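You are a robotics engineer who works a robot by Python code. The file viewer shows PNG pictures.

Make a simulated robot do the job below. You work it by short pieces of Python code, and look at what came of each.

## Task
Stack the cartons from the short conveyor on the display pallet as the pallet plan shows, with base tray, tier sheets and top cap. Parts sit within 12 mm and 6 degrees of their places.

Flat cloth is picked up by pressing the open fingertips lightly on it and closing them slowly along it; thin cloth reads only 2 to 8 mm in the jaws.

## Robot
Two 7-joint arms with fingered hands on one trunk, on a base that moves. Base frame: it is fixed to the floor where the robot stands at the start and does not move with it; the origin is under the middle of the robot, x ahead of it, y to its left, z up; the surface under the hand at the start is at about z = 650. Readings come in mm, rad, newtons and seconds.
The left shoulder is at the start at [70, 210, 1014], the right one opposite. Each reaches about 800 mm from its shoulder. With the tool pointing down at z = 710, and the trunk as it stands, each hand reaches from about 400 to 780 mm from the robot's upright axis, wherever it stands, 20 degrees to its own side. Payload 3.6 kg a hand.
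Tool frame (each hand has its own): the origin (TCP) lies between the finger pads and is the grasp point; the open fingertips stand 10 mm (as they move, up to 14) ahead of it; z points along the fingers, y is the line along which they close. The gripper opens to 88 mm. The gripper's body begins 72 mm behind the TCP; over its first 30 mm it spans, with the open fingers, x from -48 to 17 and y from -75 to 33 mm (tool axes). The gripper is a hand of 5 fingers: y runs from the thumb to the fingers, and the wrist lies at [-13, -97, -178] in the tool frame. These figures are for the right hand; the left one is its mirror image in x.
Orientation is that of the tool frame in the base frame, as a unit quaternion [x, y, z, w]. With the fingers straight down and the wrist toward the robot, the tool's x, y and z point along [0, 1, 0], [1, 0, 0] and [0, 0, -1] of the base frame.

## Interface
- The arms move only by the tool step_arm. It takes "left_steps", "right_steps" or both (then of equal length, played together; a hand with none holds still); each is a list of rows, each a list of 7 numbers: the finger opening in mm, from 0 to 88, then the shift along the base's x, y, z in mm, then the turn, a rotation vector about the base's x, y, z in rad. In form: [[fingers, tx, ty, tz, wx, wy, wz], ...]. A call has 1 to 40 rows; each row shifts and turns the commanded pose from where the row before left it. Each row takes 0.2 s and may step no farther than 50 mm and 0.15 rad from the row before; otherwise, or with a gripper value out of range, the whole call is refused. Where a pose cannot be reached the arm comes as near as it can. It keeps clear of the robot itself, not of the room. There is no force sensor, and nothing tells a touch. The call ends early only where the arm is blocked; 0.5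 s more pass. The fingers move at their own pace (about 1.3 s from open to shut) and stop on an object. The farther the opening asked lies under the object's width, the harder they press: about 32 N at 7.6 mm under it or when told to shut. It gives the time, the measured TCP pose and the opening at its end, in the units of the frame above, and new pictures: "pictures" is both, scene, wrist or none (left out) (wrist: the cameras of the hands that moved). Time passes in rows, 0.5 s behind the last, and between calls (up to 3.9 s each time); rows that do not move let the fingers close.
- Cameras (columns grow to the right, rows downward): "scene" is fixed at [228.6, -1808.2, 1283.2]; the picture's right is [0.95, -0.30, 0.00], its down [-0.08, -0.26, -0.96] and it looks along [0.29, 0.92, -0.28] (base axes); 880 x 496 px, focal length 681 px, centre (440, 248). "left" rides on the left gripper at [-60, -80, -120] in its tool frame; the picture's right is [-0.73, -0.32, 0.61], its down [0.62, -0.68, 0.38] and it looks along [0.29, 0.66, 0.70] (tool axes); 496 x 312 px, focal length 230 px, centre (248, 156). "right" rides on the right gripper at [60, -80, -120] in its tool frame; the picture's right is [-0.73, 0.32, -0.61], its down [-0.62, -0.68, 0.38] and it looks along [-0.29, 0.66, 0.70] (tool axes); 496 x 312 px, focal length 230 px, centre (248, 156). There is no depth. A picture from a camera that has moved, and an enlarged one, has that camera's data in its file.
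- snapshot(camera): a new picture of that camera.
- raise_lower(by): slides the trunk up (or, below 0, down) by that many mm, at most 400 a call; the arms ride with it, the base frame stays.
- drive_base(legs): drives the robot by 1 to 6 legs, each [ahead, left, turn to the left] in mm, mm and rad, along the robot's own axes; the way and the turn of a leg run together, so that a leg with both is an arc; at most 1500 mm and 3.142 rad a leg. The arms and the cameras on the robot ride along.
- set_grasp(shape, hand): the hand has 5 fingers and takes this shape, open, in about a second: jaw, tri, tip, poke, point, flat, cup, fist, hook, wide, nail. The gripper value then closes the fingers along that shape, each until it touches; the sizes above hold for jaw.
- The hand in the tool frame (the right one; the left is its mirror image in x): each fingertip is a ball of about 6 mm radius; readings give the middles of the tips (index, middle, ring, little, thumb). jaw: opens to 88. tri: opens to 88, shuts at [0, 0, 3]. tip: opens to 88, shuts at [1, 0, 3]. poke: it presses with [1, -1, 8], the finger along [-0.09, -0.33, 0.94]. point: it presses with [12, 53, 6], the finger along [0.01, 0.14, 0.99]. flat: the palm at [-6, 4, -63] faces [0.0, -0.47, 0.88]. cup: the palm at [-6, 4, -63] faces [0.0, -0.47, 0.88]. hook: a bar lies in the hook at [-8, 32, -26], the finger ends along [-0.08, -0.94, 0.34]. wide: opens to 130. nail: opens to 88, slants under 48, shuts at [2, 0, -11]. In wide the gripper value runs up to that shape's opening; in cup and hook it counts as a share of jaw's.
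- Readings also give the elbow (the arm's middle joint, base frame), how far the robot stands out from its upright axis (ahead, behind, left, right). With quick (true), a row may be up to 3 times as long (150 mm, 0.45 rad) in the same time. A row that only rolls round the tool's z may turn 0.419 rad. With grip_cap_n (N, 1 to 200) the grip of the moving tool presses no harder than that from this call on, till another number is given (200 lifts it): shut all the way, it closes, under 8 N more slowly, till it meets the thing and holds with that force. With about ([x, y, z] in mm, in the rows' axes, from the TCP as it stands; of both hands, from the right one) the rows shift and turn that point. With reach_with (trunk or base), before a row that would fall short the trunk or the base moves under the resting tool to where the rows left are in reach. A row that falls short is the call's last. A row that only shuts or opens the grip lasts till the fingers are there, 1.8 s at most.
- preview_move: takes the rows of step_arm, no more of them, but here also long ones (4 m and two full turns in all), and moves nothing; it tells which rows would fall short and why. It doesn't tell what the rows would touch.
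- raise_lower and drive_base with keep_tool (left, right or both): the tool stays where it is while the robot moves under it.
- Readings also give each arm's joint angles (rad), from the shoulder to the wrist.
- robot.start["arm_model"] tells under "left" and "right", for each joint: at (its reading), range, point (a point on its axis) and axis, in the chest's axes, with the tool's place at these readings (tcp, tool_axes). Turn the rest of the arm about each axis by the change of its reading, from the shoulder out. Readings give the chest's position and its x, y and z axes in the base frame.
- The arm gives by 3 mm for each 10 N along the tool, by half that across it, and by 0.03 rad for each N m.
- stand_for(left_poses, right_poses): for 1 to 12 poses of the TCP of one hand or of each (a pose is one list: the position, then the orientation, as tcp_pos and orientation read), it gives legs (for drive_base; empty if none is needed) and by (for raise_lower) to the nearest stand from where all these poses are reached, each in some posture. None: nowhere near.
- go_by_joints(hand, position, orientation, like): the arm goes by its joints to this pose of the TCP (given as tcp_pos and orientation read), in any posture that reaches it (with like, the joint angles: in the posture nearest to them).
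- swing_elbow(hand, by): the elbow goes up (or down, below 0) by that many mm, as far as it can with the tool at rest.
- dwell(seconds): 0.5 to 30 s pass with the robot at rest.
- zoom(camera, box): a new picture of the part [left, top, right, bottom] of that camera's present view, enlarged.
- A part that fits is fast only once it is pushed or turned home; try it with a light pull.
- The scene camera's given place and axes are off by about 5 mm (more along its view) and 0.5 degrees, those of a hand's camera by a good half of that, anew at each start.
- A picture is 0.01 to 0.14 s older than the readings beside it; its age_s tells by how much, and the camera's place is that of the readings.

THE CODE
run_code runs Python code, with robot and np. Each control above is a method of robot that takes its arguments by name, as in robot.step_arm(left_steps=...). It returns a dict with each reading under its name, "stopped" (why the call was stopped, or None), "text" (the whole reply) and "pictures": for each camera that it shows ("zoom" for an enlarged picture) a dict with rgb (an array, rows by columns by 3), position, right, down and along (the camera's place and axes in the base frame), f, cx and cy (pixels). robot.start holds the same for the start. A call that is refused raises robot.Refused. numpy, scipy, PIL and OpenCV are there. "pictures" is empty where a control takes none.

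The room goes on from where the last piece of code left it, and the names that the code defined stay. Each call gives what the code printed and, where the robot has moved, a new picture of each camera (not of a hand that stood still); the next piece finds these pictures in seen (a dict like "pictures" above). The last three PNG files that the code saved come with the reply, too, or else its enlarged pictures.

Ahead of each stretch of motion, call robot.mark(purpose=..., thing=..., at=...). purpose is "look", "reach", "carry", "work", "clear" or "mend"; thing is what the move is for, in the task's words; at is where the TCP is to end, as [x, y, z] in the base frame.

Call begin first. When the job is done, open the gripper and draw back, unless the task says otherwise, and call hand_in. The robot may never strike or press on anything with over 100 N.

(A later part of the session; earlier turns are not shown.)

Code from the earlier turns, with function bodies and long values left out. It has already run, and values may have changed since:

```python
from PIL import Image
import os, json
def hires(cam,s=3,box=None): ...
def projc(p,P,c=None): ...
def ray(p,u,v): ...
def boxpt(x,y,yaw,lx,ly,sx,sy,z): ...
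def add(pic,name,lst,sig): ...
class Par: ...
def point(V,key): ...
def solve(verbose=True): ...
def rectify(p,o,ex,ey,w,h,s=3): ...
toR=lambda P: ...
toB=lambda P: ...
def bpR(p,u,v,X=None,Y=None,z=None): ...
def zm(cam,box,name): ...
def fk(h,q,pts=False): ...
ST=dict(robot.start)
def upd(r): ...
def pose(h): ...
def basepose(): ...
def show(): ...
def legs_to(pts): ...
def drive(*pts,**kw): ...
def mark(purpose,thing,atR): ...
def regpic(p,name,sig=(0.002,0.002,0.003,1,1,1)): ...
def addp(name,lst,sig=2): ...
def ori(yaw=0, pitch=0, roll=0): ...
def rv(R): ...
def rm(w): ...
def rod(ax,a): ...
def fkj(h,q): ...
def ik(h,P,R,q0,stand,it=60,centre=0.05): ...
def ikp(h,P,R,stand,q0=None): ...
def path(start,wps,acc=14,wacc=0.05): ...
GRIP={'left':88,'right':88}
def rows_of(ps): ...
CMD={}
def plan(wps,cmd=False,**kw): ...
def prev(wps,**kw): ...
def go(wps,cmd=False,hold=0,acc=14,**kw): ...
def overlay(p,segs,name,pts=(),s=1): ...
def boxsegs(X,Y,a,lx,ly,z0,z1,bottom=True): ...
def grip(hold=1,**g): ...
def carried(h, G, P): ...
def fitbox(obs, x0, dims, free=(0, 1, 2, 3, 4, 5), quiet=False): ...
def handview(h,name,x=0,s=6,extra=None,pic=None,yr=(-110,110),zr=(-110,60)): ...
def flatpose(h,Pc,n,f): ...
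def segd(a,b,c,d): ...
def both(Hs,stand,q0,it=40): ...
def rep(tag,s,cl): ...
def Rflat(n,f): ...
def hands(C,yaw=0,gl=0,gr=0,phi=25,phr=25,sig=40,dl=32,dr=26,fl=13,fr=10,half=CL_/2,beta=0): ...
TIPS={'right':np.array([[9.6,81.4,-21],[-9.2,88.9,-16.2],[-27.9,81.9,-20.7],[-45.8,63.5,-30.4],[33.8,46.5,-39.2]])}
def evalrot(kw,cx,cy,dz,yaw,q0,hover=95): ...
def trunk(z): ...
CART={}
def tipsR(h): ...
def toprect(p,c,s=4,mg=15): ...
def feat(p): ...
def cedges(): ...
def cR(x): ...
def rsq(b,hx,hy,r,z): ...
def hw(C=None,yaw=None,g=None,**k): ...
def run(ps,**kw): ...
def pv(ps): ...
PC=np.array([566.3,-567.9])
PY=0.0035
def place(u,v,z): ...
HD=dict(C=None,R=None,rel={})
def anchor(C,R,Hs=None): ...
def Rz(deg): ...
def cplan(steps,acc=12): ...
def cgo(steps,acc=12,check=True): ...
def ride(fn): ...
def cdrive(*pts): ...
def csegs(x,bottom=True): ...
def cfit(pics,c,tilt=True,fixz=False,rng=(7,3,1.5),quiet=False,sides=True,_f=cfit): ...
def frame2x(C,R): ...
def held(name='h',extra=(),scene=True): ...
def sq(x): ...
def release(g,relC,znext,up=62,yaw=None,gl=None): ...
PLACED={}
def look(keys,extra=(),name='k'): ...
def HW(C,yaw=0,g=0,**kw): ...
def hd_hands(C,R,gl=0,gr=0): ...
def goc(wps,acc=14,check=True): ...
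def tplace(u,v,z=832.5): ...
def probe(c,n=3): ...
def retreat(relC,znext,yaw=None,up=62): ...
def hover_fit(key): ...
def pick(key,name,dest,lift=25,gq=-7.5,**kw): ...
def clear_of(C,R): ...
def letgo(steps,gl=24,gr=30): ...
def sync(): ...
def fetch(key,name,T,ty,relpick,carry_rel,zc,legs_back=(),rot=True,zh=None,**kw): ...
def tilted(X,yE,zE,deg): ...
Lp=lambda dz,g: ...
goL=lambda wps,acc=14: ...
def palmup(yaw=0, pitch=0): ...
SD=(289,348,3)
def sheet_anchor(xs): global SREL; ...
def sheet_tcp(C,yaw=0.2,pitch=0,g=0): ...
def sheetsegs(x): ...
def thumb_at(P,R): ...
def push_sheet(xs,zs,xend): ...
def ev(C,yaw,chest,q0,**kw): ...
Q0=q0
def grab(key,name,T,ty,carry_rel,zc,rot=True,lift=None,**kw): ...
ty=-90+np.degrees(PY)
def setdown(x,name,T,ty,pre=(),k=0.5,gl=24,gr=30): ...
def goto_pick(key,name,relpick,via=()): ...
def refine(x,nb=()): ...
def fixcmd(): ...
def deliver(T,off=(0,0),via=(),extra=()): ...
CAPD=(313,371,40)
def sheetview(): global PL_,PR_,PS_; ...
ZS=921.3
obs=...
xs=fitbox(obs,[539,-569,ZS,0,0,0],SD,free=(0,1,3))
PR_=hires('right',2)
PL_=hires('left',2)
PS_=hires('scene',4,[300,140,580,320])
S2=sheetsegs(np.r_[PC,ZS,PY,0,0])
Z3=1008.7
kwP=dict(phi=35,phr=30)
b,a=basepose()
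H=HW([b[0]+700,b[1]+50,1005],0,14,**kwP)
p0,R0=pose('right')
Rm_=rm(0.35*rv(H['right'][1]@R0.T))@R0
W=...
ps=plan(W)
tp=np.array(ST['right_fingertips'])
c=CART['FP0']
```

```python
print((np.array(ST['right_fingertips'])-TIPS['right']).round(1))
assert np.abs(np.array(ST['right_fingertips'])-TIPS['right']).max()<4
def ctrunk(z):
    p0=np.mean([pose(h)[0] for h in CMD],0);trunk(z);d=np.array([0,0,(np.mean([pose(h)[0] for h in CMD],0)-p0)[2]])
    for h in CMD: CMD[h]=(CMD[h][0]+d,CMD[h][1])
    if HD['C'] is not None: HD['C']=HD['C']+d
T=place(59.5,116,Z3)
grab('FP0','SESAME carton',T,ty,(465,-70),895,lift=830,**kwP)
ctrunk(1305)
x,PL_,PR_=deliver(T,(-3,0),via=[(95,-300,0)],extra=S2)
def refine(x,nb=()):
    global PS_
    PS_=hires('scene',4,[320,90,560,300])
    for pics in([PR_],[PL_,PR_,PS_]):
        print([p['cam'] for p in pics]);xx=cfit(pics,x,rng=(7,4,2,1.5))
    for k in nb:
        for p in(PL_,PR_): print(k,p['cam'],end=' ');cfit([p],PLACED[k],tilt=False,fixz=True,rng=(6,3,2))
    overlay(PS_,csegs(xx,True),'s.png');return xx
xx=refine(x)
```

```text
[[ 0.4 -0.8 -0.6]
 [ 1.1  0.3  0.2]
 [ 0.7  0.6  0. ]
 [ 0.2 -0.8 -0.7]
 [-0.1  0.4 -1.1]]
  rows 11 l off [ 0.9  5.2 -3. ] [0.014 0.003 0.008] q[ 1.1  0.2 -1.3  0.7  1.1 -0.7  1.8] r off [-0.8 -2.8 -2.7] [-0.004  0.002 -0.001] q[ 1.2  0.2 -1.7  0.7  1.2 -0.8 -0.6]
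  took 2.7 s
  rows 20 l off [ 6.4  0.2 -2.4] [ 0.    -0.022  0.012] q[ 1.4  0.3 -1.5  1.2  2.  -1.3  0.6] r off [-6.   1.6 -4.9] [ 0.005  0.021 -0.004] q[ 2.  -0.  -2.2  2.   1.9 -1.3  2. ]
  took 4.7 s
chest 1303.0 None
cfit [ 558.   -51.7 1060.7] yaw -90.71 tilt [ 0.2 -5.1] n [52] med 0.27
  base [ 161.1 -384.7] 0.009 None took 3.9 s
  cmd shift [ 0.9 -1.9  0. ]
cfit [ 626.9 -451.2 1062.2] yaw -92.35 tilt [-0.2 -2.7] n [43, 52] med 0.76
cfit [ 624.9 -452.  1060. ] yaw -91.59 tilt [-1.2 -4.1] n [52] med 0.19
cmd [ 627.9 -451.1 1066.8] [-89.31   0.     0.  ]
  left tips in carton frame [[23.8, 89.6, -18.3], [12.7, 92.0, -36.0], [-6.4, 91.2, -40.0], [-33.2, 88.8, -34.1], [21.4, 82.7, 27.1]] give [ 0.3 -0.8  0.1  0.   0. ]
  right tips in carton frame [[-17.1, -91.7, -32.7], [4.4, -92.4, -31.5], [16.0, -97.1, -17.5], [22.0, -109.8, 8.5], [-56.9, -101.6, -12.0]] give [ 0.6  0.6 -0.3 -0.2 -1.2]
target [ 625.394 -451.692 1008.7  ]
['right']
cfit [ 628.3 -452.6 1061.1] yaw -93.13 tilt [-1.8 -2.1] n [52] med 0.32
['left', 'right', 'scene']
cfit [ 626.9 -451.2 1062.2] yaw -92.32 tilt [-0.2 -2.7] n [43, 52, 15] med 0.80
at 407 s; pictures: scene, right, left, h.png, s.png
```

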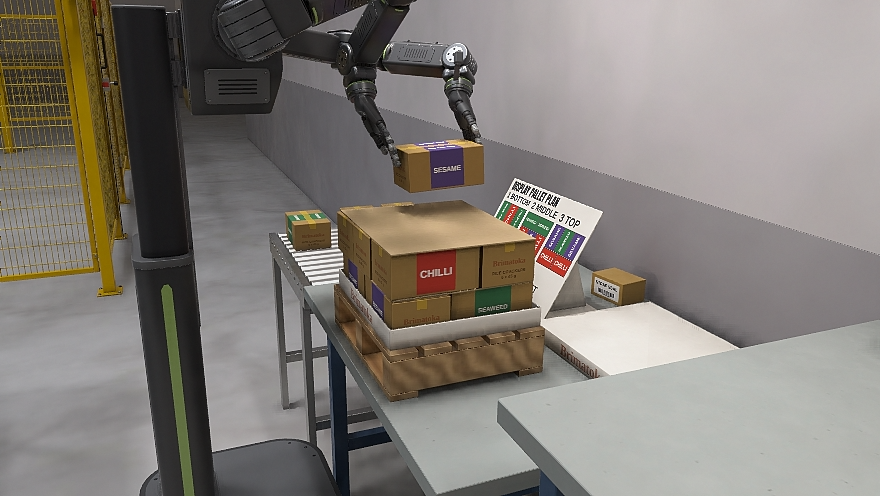

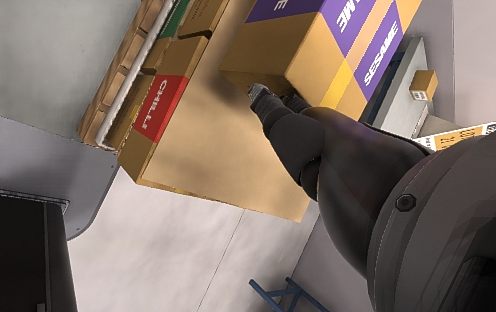

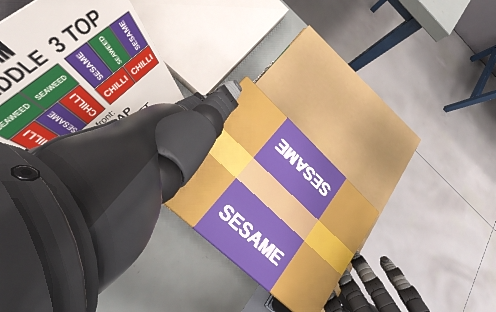

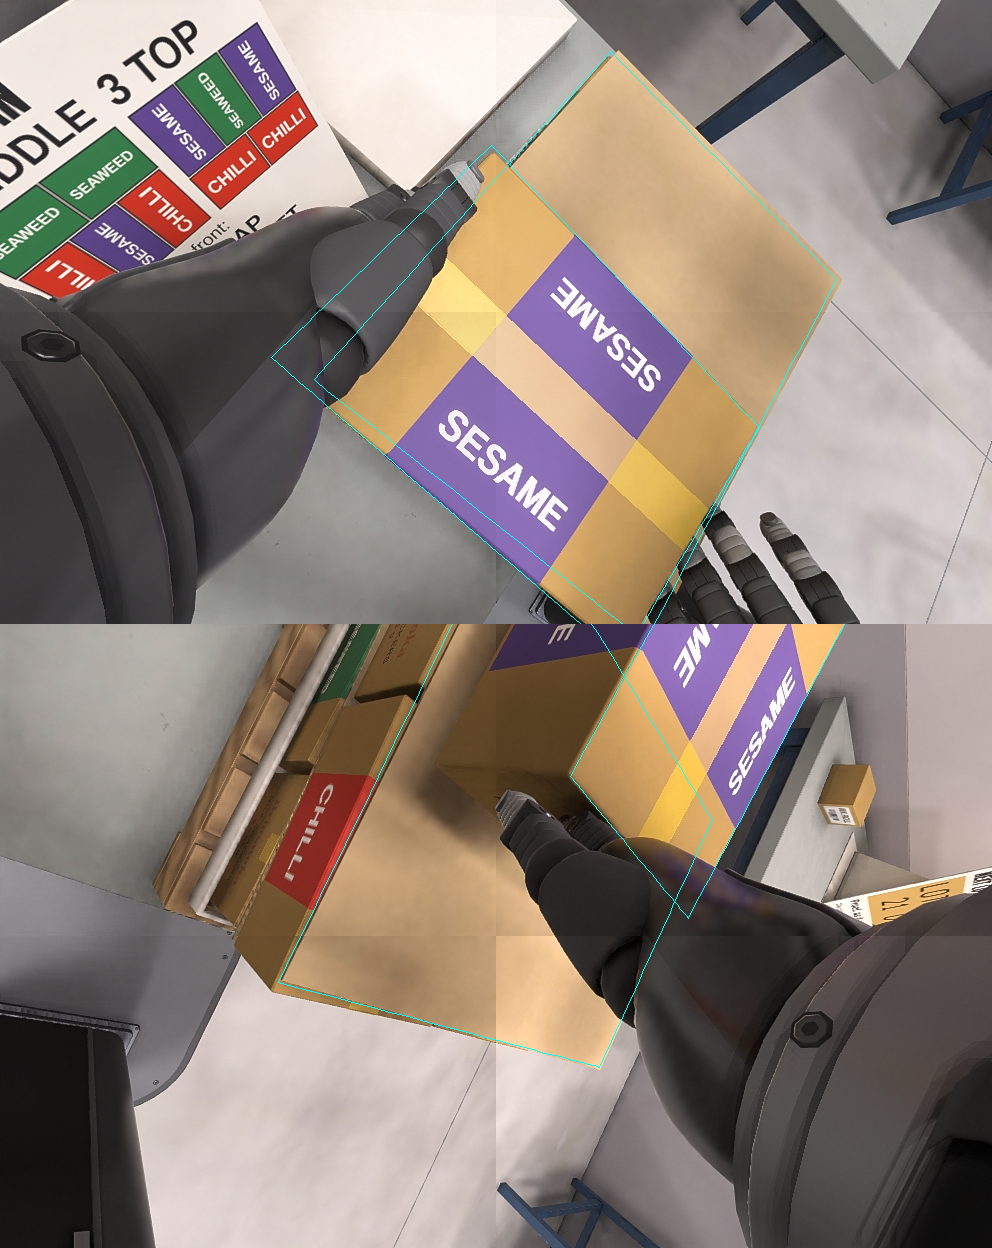

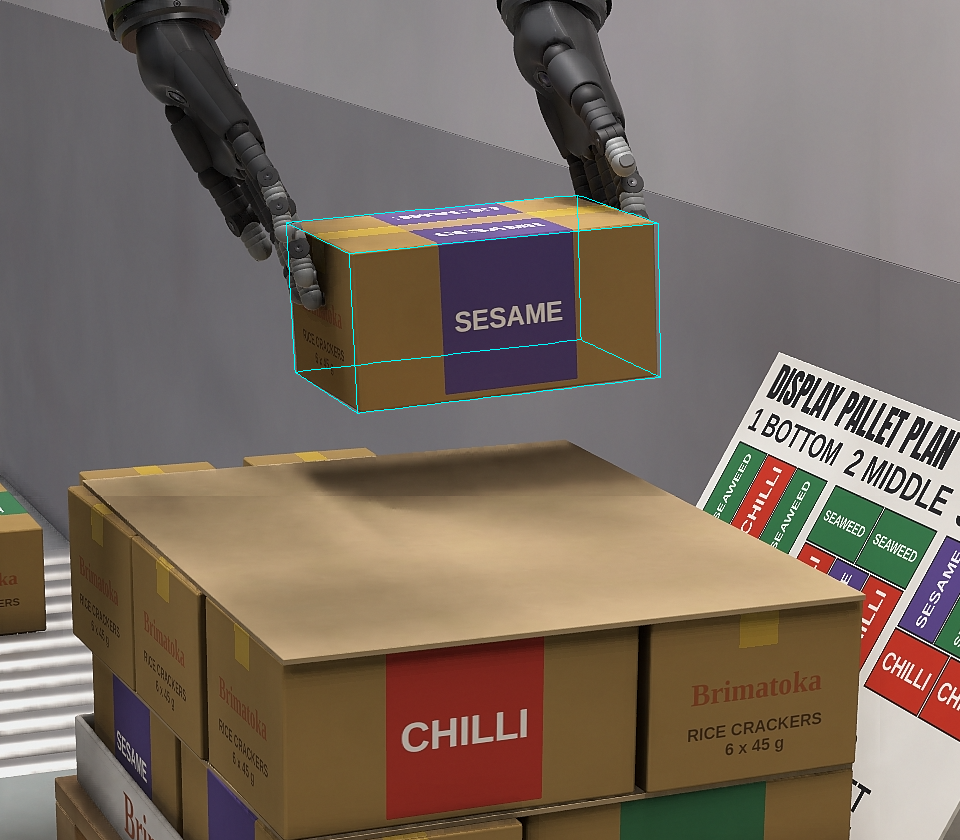

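```python
x=xx.copy();x[3]=np.radians(-92.1);x[4]=np.radians(-0.8);x[5]=np.radians(-3.0)
T=np.array([626.3,-453,Z3])
setdown(x,'SESAME carton',T,-89.9,k=0.9)
b,a=basepose();mark('clear','SESAME carton',HW(np.r_[b+[490,40],1073])['right'][0])
retreat(np.array([490,40]),1073,yaw=-90)
def look(keys,extra=(),name='k'):
    global PL_,PR_,PS_
    PL_=hires('left',2);PR_=hires('right',2);PS_=hires('scene',4,[320,100,560,310])
    sg=list(extra)
    for k in keys:
        print(k,end=' ');x=cfit([PL_,PR_,PS_],PLACED[k],tilt=False,fixz=True,rng=(8,4,2));PLACED[k]=np.r_[x[:2],PLACED[k][2],x[3]];sg+=csegs(x,False)
        d=(x[:2]-PC)@rm([0,0,PY])[:2,:2];print('    u,v',d.round(1))
    overlay(PL_,sg,'a.png');overlay(PR_,sg,'b.png');overlay(PS_,sg,name+'s.png')
    im=Image.new('RGB',(992,1248));im.paste(Image.open('a.png'),(0,0));im.paste(Image.open('b.png'),(0,624));os.remove('a.png');os.remove('b.png');im.save(name+'.png')
PLACED['3PL']=np.r_[T,np.radians(-89.9)];look(['3PL'],S2);
```

```text
rows 9 l off [-2.3 -1.8 -3.7] [ 0.001  0.003 -0.009] q[ 1.3  0.2 -1.6  0.9  2.1 -1.3  0.5] r off [-2.4  0.  -3.3] [-0.002  0.002 -0.006] q[ 1.9 -0.  -2.2  2.1  1.7 -1.3  2.1]
  took 2.4 s
  finger clearance [-0.7 20. ]
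  finger clearance [11.5 23.1]
  rows 17 l off [-2.1 -1.7 -2.9] [ 0.001  0.003 -0.012] q[ 1.7  0.9 -1.9  2.2  1.  -1.   2.9] r off [-1.7 -1.4 -2.5] [ 0.001  0.004 -0.01 ] q[ 2.   0.7 -2.2  2.1  1.3 -1.   0.1]
  took 4.1 s
3PL cfit [ 621.7 -450.1 1009.3] yaw -89.36 tilt [-0.  0.] n [55, 45, 16] med 0.78
    u,v [ 55.8 117.6]
at 414 s; pictures: scene, right, left, ks.png, k.png
```

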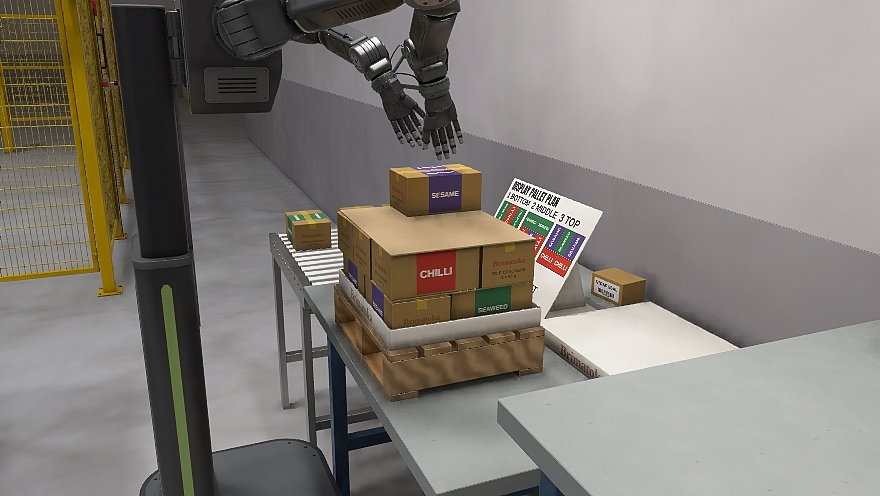

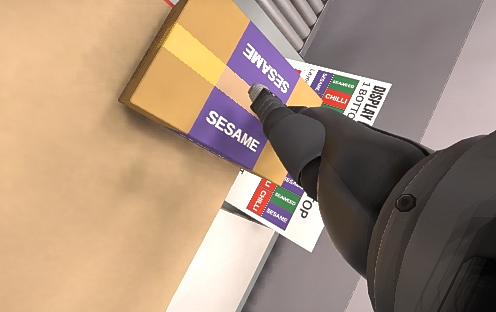

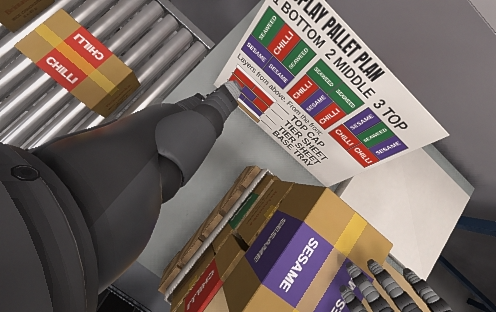

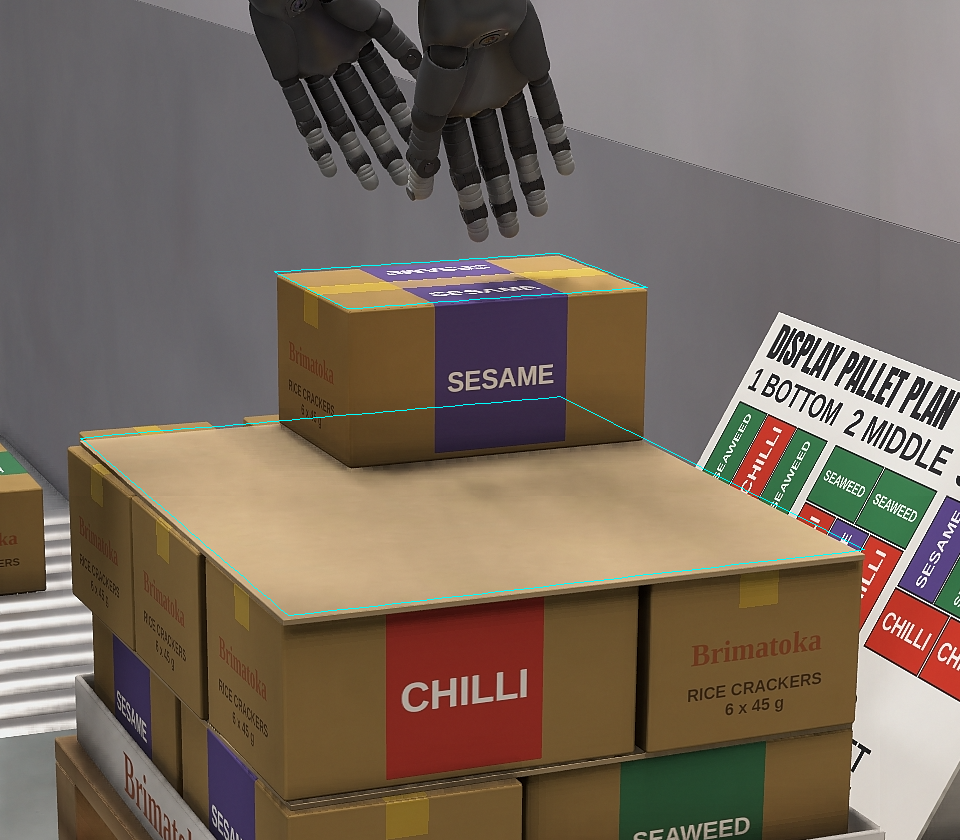

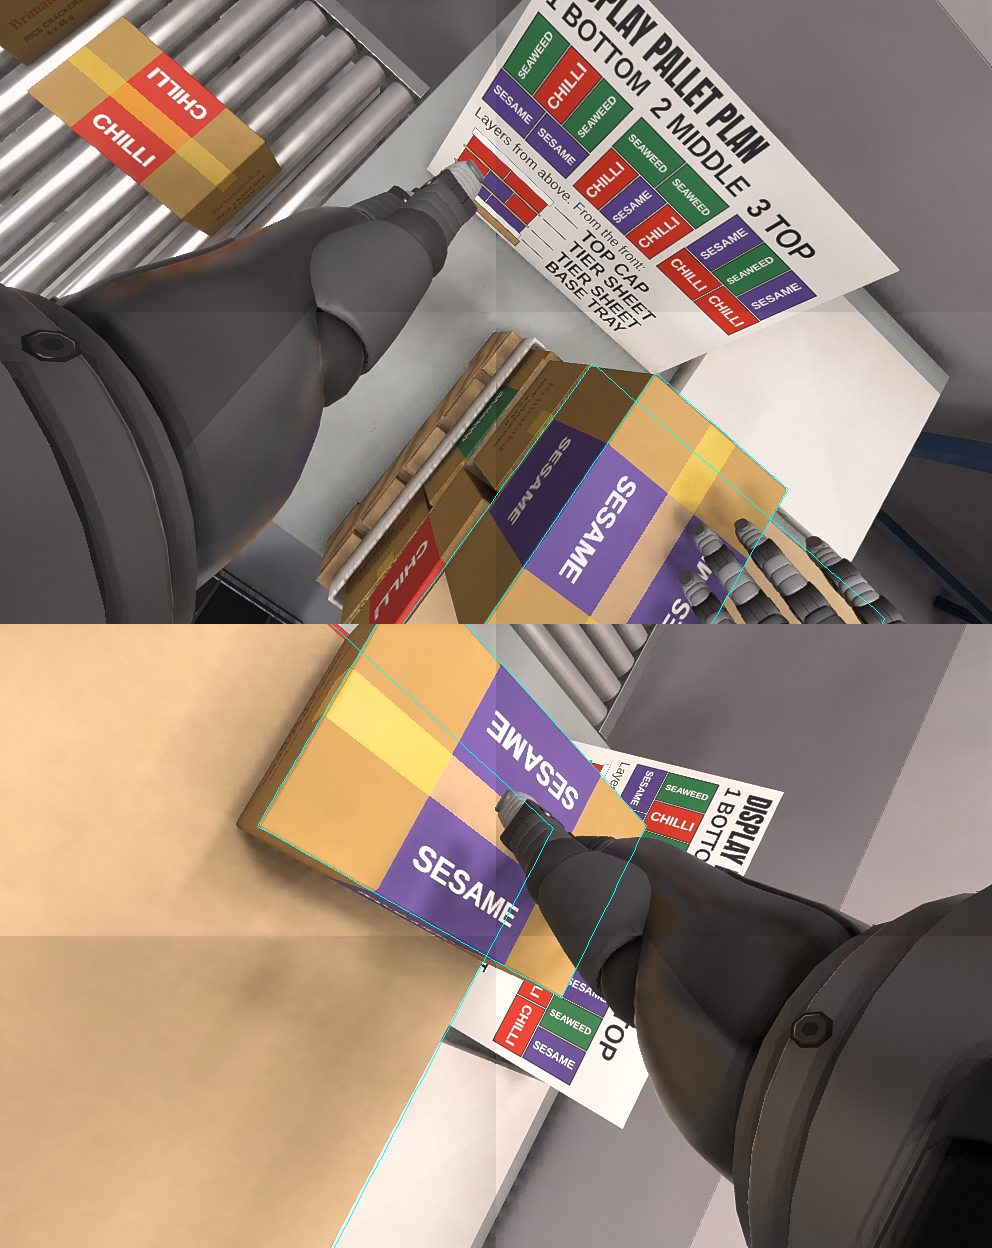

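```python
CART['BG0'][1]=305.5
goto_pick('BG0','SEAWEED carton',(490,40),via=[(100,-290,0)])
T=place(60,-1.5,Z3)
grab('BG0','SEAWEED carton',T,ty,(465,-70),Z3+103,lift=880)
x,PL_,PR_=deliver(T,(-3,-7),via=[(95,-300,0)],extra=S2)
xx=refine(x,['3PL'])
```

```text
base [  2.4 261.4] 0.001 None took 4.7 s
cfit [488.8 305.  737.5] yaw -1.42 tilt [-0. -0.] n [50, 52] med 1.39
  was [487.6 305.5 735.3] 0.23
  rows 15 l off [1.3 2.3 1.9] [ 0.015 -0.001  0.006] q[ 0.5  0.5 -1.4  1.3  0.4 -0.6  2.6] r off [ 0.2 -2.2 -1.2] [-0.005 -0.003 -0.001] q[ 1.1  0.3 -2.2  1.3  0.7 -0.7  0.3]
  took 3.5 s
  rows 21 l off [ 5.5 -1.9  2. ] [-0.001 -0.017  0.008] q[ 1.5  0.2 -1.5  1.2  2.  -1.4  0.7] r off [-4.3 -2.1 -3.2] [ 0.003  0.027 -0.009] q[ 2.1  0.2 -2.1  2.2  1.9 -1.3  1.9]
  took 5.1 s
cfit [ 468.3  191.1 1110.7] yaw -90.66 tilt [ 0.  -7.7] n [52] med 0.25
  base [ 152.  -495.5] -0.001 None took 5.9 s
  cmd shift [ 2.2 -5.5  0. ]
cfit [ 618.5 -567.5 1103.1] yaw -92.86 tilt [-1.4 -4.3] n [37, 48] med 0.45
cfit [ 616.6 -567.5 1102.2] yaw -92.41 tilt [-2.3 -7.6] n [53] med 0.15
cmd [ 619.  -571.9 1111.7] [-90.11   0.     0.  ]
  left tips in carton frame [[29.6, 87.2, -14.1], [17.3, 90.9, -31.1], [-2.3, 88.5, -31.8], [-29.9, 86.4, -23.6], [31.5, 84.3, 31.7]] give [ 2.6 -0.5  1.6  1.2  0. ]
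  right tips in carton frame [[-14.1, -93.7, -19.7], [7.9, -93.8, -23.0], [22.6, -95.8, -9.6], [33.8, -106.8, 15.4], [-47.8, -105.4, 8.3]] give [ 1.   2.4 -0.3 -0.2 -1.2]
target [ 626.305 -569.19  1008.7  ]
['right']
cfit [ 616.8 -566.7 1104.2] yaw -93.64 tilt [-2.6 -3.5] n [47] med 0.36
['left', 'right', 'scene']
cfit [ 618.5 -567.5 1103.1] yaw -92.85 tilt [-1.4 -4.3] n [37, 47, 9] med 0.42
3PL left cfit [ 621.9 -451.4 1008.7] yaw -89.26 tilt [ 0. -0.] n [39] med 0.21
3PL right cfit [ 622.5 -450.1 1008.7] yaw -89.11 tilt [-0.  0.] n [6] med 0.04
at 433 s; pictures: scene, right, left, h.png, s.png
```

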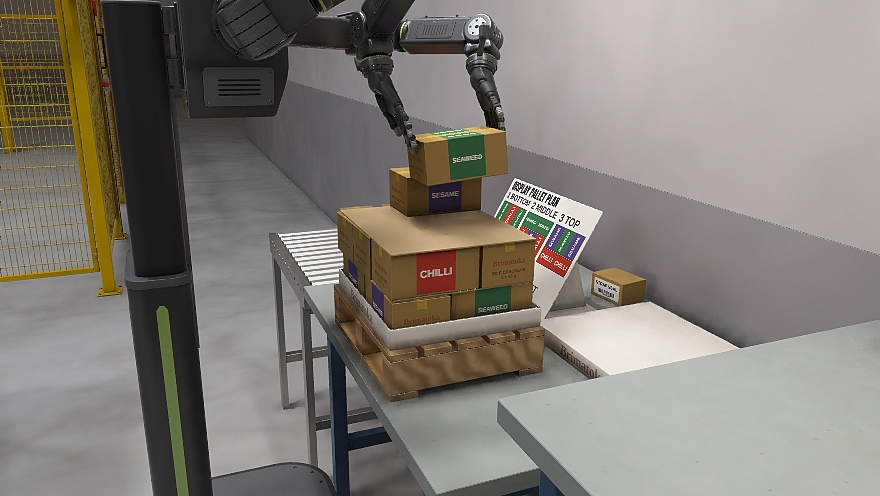

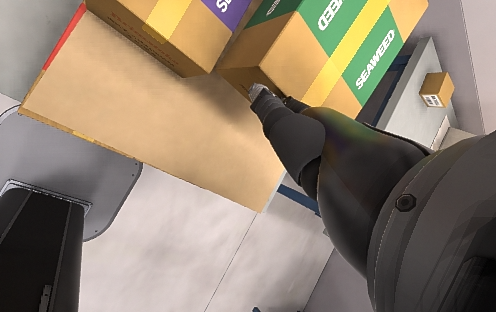

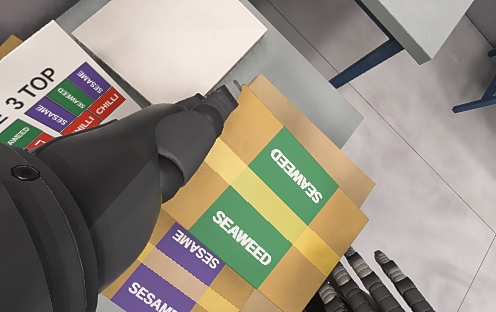

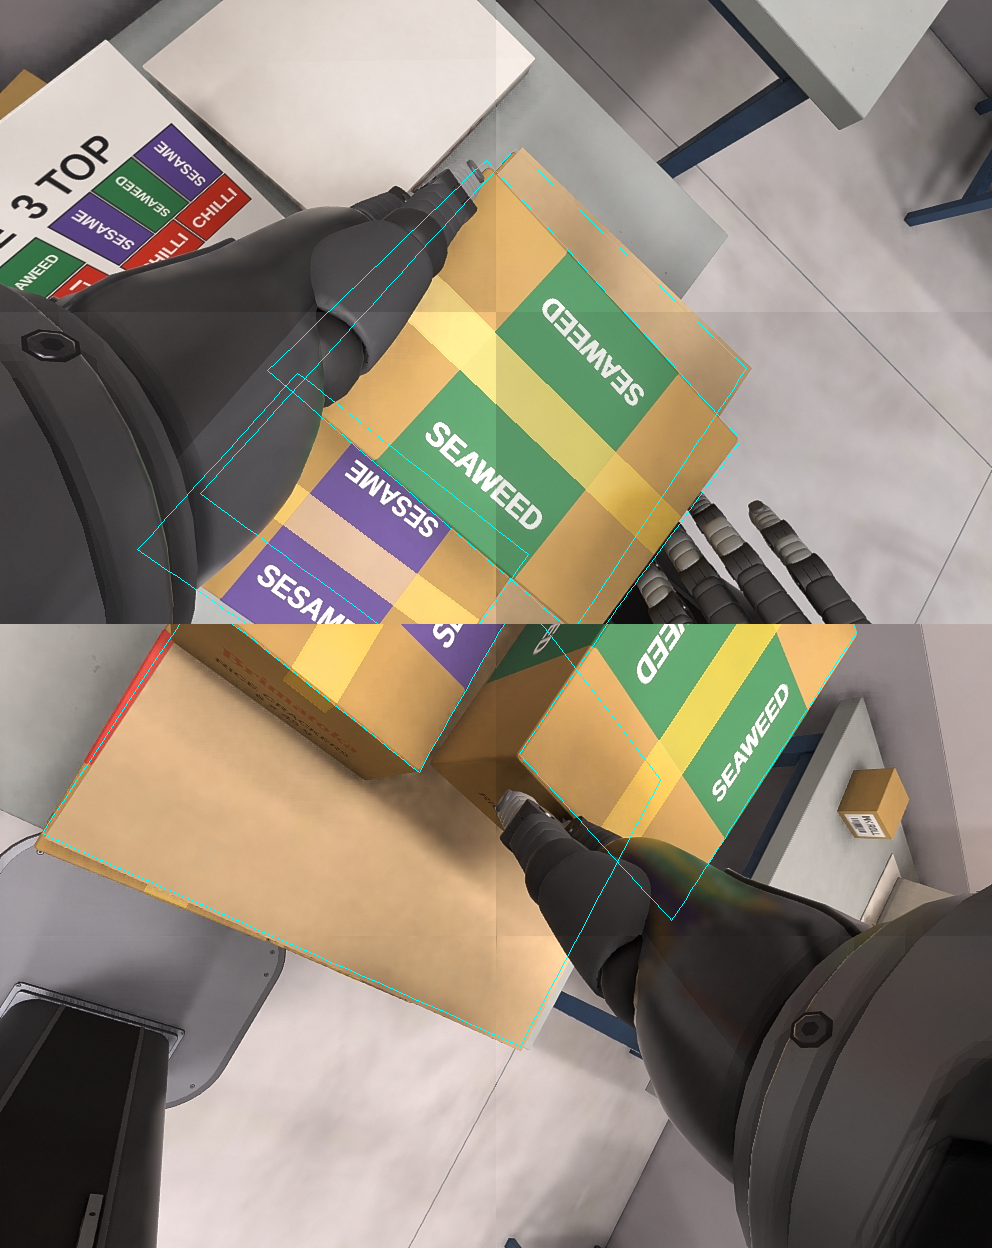

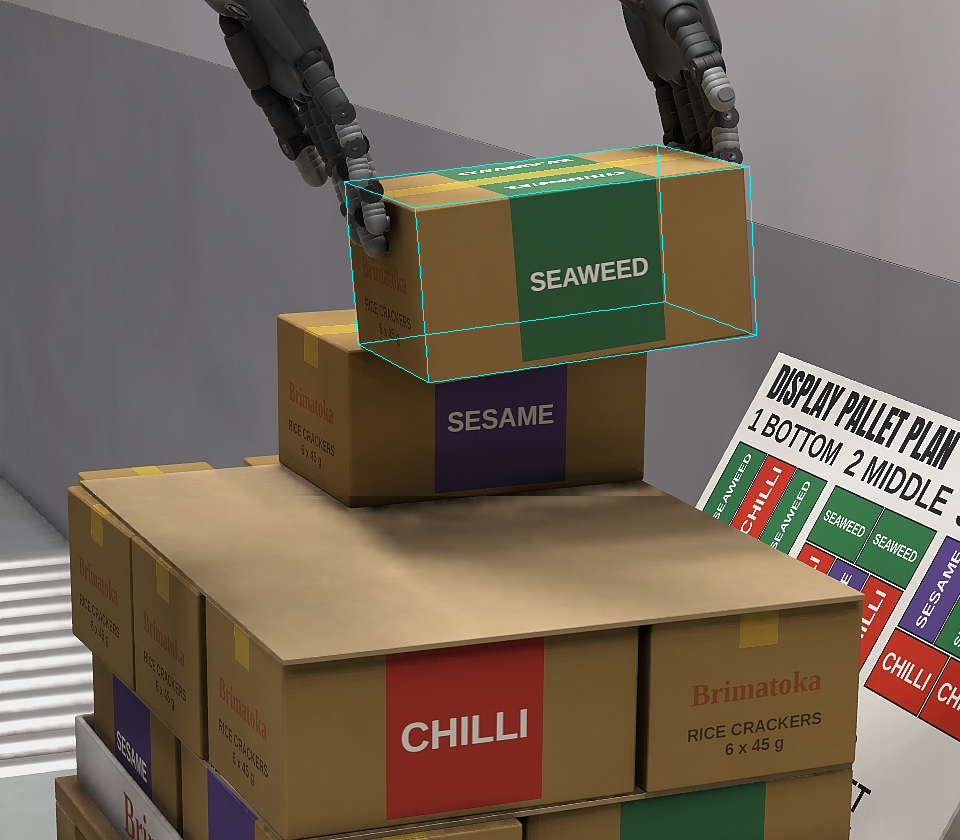

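```python
x=xx.copy();x[3]=np.radians(-92.7);x[4]=np.radians(-1.8);x[5]=np.radians(-4.8)
T=np.array([626.3,-569.8,Z3])
setdown(x,'SEAWEED carton',T,-89.7,pre=[dict(C=T+[-4,-8,88],v=18,r=8),dict(C=T+[-1,-6,24],v=22,r=8)],k=0.95)
b,a=basepose();mark('clear','SEAWEED carton',HW(np.r_[b+[680,30],1073])['right'][0])
retreat(np.array([680,30]),1073,yaw=-90,up=60)
PLACED['3G']=np.r_[T,np.radians(-89.7)];look(['3PL','3G'],S2);
```

```text
rows 13 l off [0.7 0.3 2.5] [-0.004  0.001  0.003] q[ 1.4  0.  -1.7  0.7  2.2 -1.3  0.5] r off [-1.6  0.5  0.3] [-0.001 -0.003  0.003] q[ 1.9  0.2 -2.2  2.2  1.6 -1.2  2. ]
  took 4.2 s
  finger clearance [13.2 24.4]
  rows 16 l off [0.  1.2 0.5] [0.003 0.001 0.003] q[ 1.8  0.4 -2.2  1.3  1.7 -0.6  2.3] r off [-0.5  0.5 -0.7] [ 0.002 -0.002  0.006] q[ 1.7  0.4 -2.   1.2  1.7 -1.  -0.6]
  took 3.8 s
3PL cfit [ 627.3 -452.6 1008.7] yaw -88.22 tilt [-0. -0.] n [2] med 0.03
    u,v [ 61.4 115.1]
3G cfit [ 625.5 -568.7 1008.7] yaw -90.25 tilt [0. 0.] n [8, 22] med 0.22
    u,v [59.2 -1. ]
at 441 s; pictures: scene, right, left, ks.png, k.png
```

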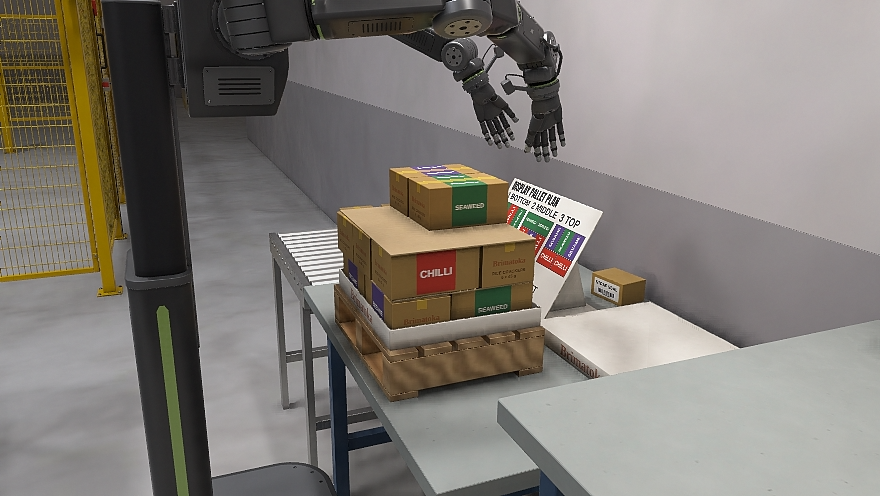

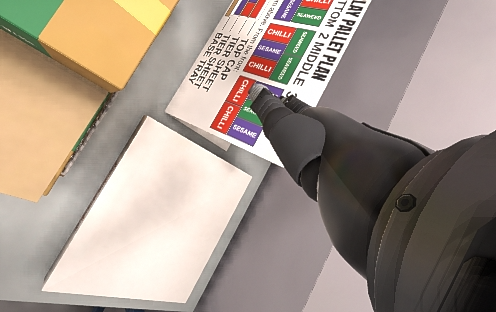

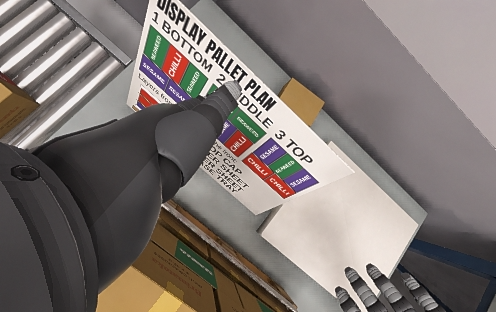

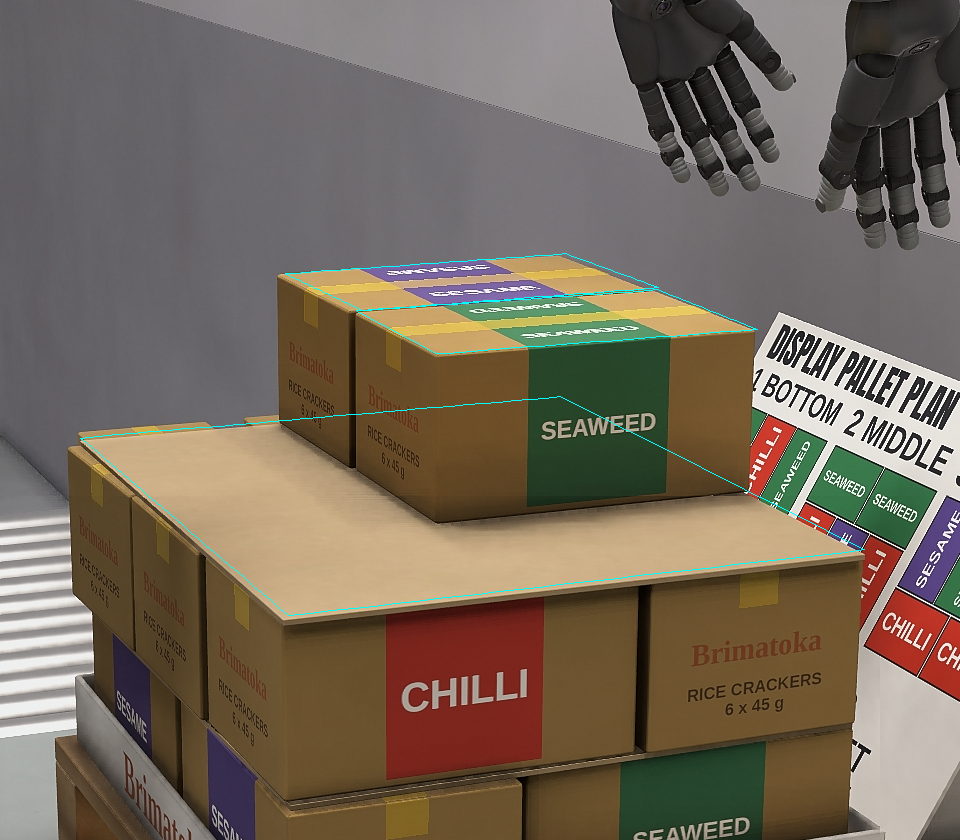

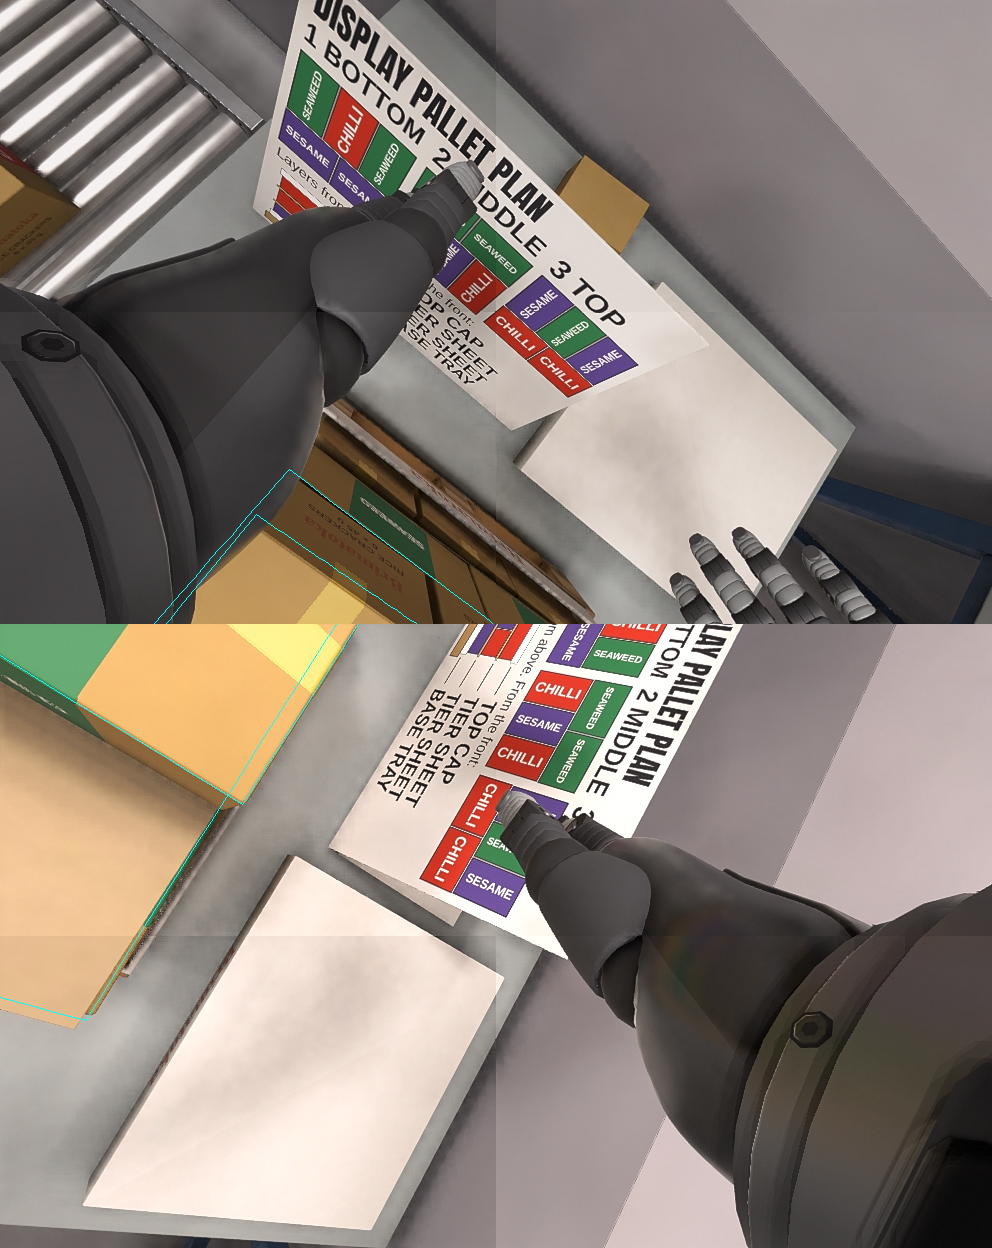

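```python
PLACED['3PL']=np.array([621.8,-450.7,Z3,np.radians(-89.3)])
CAPOBS=[(PR_,-1,1,1,291,231),(PR_,1,1,1,503,353),(PR_,1,-1,1,372,605),(PR_,-1,-1,1,83,580),(PL_,-1,1,1,520,460),(PL_,1,1,1,662,283),(PL_,1,-1,1,837,452)]
xc=fitbox(CAPOBS,[950,-801,651,0,0,0],CAPD,free=(0,1,2,3));print([bpR(o[0],o[4],o[5],z=691).round(1) for o in CAPOBS])
CART['BP0'][:2]=[819.5,305.5]
c=CART['BP0'];mark('reach','SESAME carton',HW(c[:3])['right'][0])
cdrive((96,-300,0),(c[0]-722,c[1]-30,0));trunk(1135);hover_fit('BP0')
T=place(59.5,-117.5,Z3)
grab('BP0','SESAME carton',T,ty,(465,-70),Z3+112-170,lift=840,**kwP)
ctrunk(1307)
x,PL_,PR_=deliver(T,(-3,-7),via=[(95,-300,0)],extra=S2)
xx=refine(x,['3G'])
```

```text
fit [ 954.01  -799.268  653.657   -0.007    0.       0.   ] res mm [ 7.5  0.7  2.7  1.7 -1.7 -0.5  1.  -1.6  1.1 12.2  2.  -0.1 -4.3 -1.1]
[array([ 793.5, -615.5,  691. ]), array([1109.8, -614.6,  691. ]), array([1113.4, -988. ,  691. ]), array([ 796.8, -986.7,  691. ]), array([ 806.7, -605.6,  691. ]), array([1111.7, -614.4,  691. ]), array([1112.7, -992.6,  691. ])]
  base [ 97.5 274.3] 0.0 None took 4.6 s
chest 1138.1 None
cfit [819.2 304.4 735.7] yaw -1.57 tilt [-0. -0.] n [50, 70] med 0.90
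  was [819.5 305.5 735.3] 0.71
  rows 10 l off [ 2.2  4.  -1.4] [0.006 0.001 0.006] q[ 1.3  0.2 -2.   0.7  1.8 -0.4  1.9] r off [-1.2 -3.2 -0.3] [-0.002 -0.002 -0.001] q[ 1.3  0.1 -2.   0.7  1.4 -0.7 -0.5]
  took 2.5 s
  rows 20 l off [ 4.3  0.8 -0.7] [-0.003 -0.016  0.012] q[ 1.6  0.3 -1.6  1.2  2.2 -1.3  0.6] r off [-4.9  0.6 -3.8] [0.001 0.019 0.   ] q[ 2.2 -0.  -2.1  2.1  2.1 -1.3  1.9]
  took 4.7 s
chest 1306.0 None
cfit [ 560.8  206.4 1114.3] yaw -92.57 tilt [ 0.3 -5.1] n [51] med 0.31
  base [ 163.1 -624. ] 0.003 None took 6.1 s
  cmd shift [-2.3  3.6  0. ]
cfit [ 629.6 -682.4 1128.2] yaw -91.84 tilt [12.9 -4.1] n [30, 13] med 0.37
cfit [ 625.6 -686.4 1110.9] yaw -91.94 tilt [-0.6 -4.8] n [37] med 0.09
cmd [ 626.2 -688.1 1121.9] [-89.71   0.     0.  ]
  left tips in carton frame [[34.5, 85.0, -19.6], [28.0, 86.5, -39.0], [10.8, 86.6, -48.6], [-17.8, 85.1, -48.4], [21.4, 78.9, 24.0]] give [ 0.2 -0.4 -0.1 -1.1  0. ]
  right tips in carton frame [[-2.2, -94.8, -38.7], [18.9, -94.4, -34.1], [27.1, -102.3, -17.8], [27.8, -113.9, 7.9], [-45.0, -106.2, -29.5]] give [-2.1 -2.5 -0.3 -0.2 -1.2]
target [ 626.211 -685.191 1008.7  ]
['right']
cfit [ 653.4 -709.8 1113.6] yaw -91.95 tilt [ 1.  -3.7] n [17] med 0.06
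['left', 'right', 'scene']
cfit [ 627.9 -683.  1129. ] yaw -92.19 tilt [-0.2 -1.9] n [24, 16, 8] med 0.38
3G left cfit [ 624.5 -570.8 1008.7] yaw -89.73 tilt [ 0. -0.] n [39] med 0.29
3G right cfit [ 624.1 -568.7 1008.7] yaw -89.72 tilt [-0. -0.] n [5] med 0.01
at 465 s; pictures: scene, right, left, h.png, s.png
```

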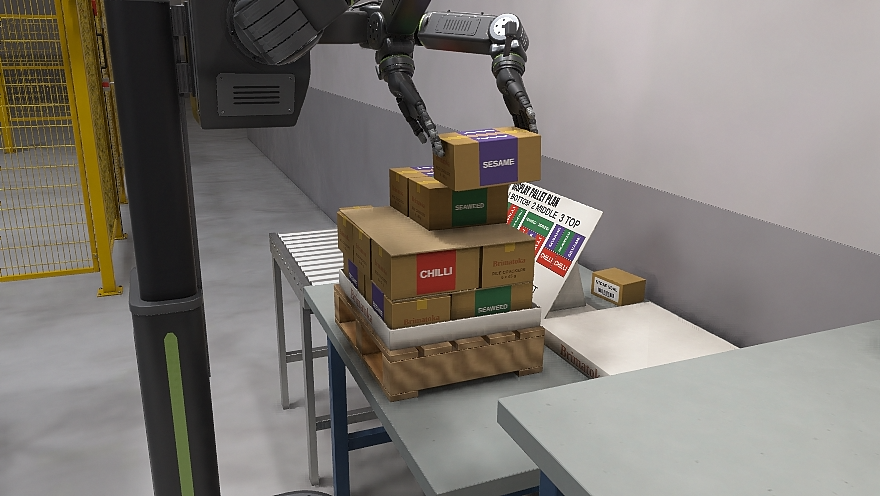

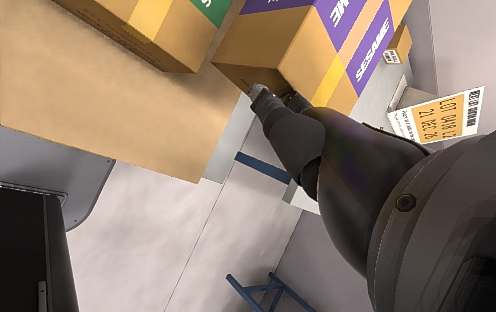

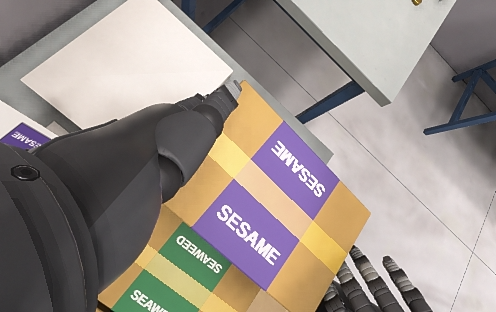

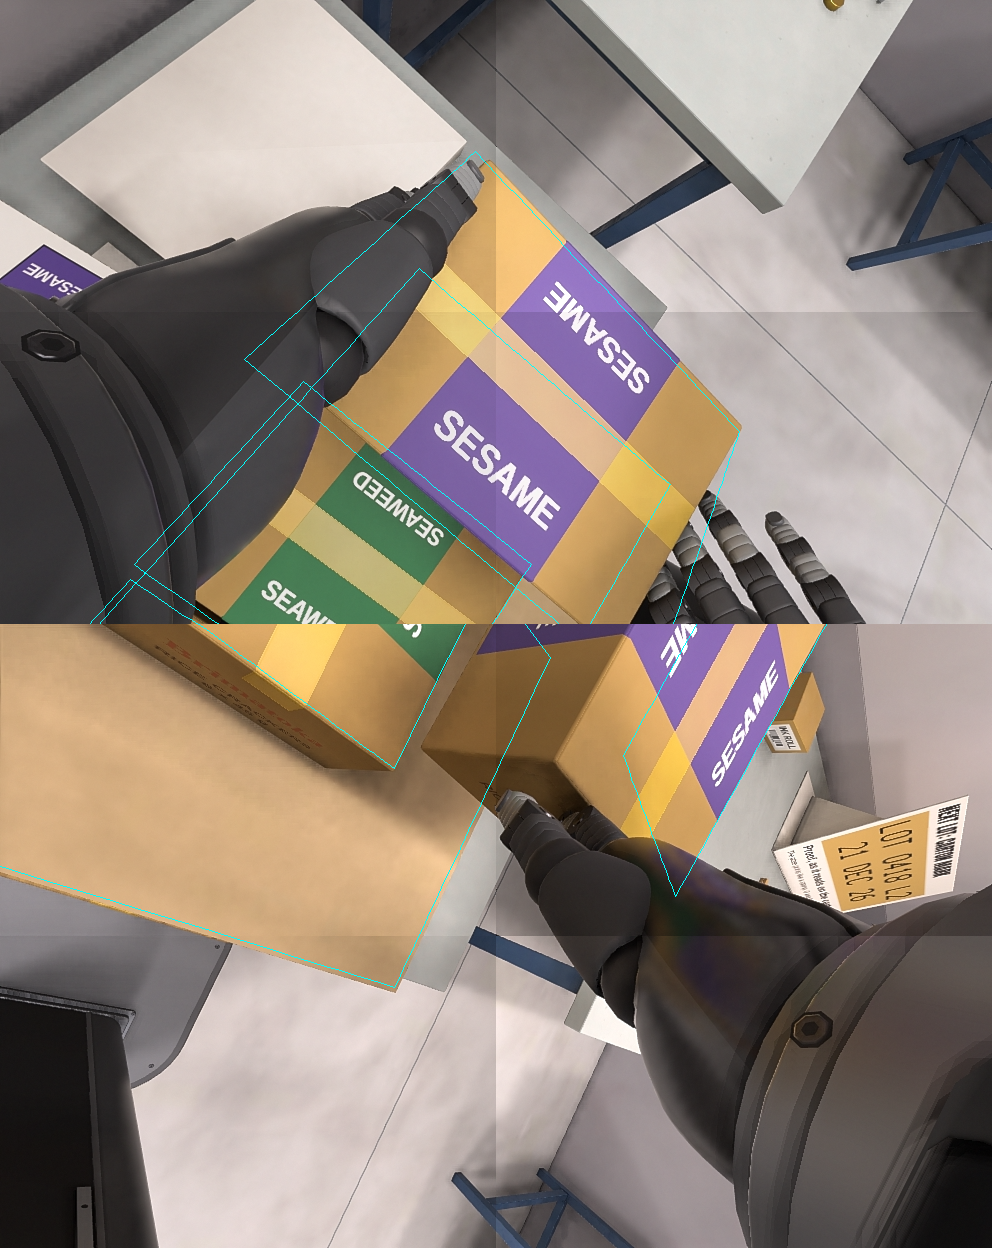

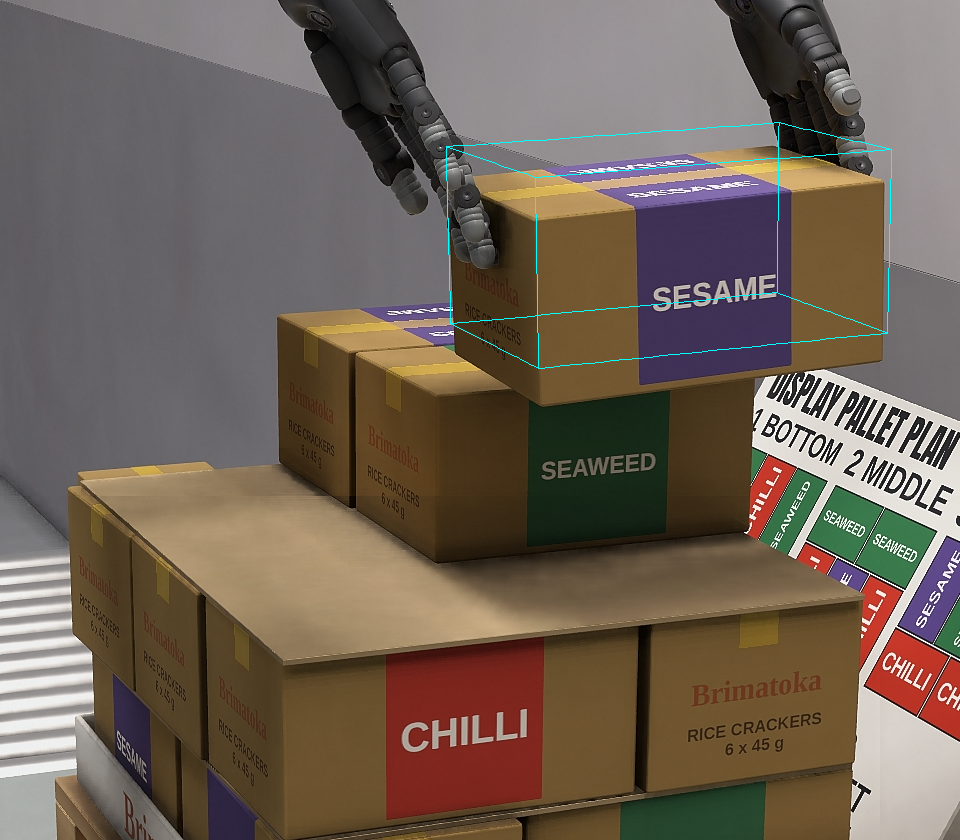

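```python
x=np.array([626,-686,1112,np.radians(-92),0,0])
x=cfit([PL_,PR_],x,rng=(5,3,1.5));cfit([PL_],x,rng=(4,2,1.5));xx=refine(x);sq(xx)
overlay(PL_,csegs(xx,False),'a.png');overlay(PR_,csegs(xx,False),'b.png')
```

```text
cfit [ 627.3 -685.8 1113.6] yaw -92.60 tilt [ 1.5 -3.4] n [50, 50] med 0.58
cfit [ 625.7 -686.3 1111.4] yaw -92.13 tilt [ 0.8 -4.4] n [50] med 0.14
['right']
cfit [ 627.4 -686.4 1113.3] yaw -93.52 tilt [ 0.3 -2.7] n [52] med 0.31
['left', 'right', 'scene']
cfit [ 627.3 -685.8 1113.6] yaw -92.64 tilt [ 1.5 -3.3] n [50, 50, 8] med 0.54
  left tips in carton frame [[25.4, 88.3, -11.1], [15.2, 89.9, -28.9], [-3.5, 89.9, -34.9], [-31.5, 88.1, -29.1], [21.2, 81.9, 34.2]] give [ 0.2 -0.4 -0.1 -1.1  0. ]
  right tips in carton frame [[-13.0, -91.7, -23.9], [8.6, -91.1, -23.5], [20.0, -99.0, -9.2], [25.7, -110.8, 15.8], [-53.0, -103.5, -6.5]] give [-2.1 -2.5 -0.3 -0.2 -1.2]
at 465 s; pictures: s.png, a.png, b.png
```

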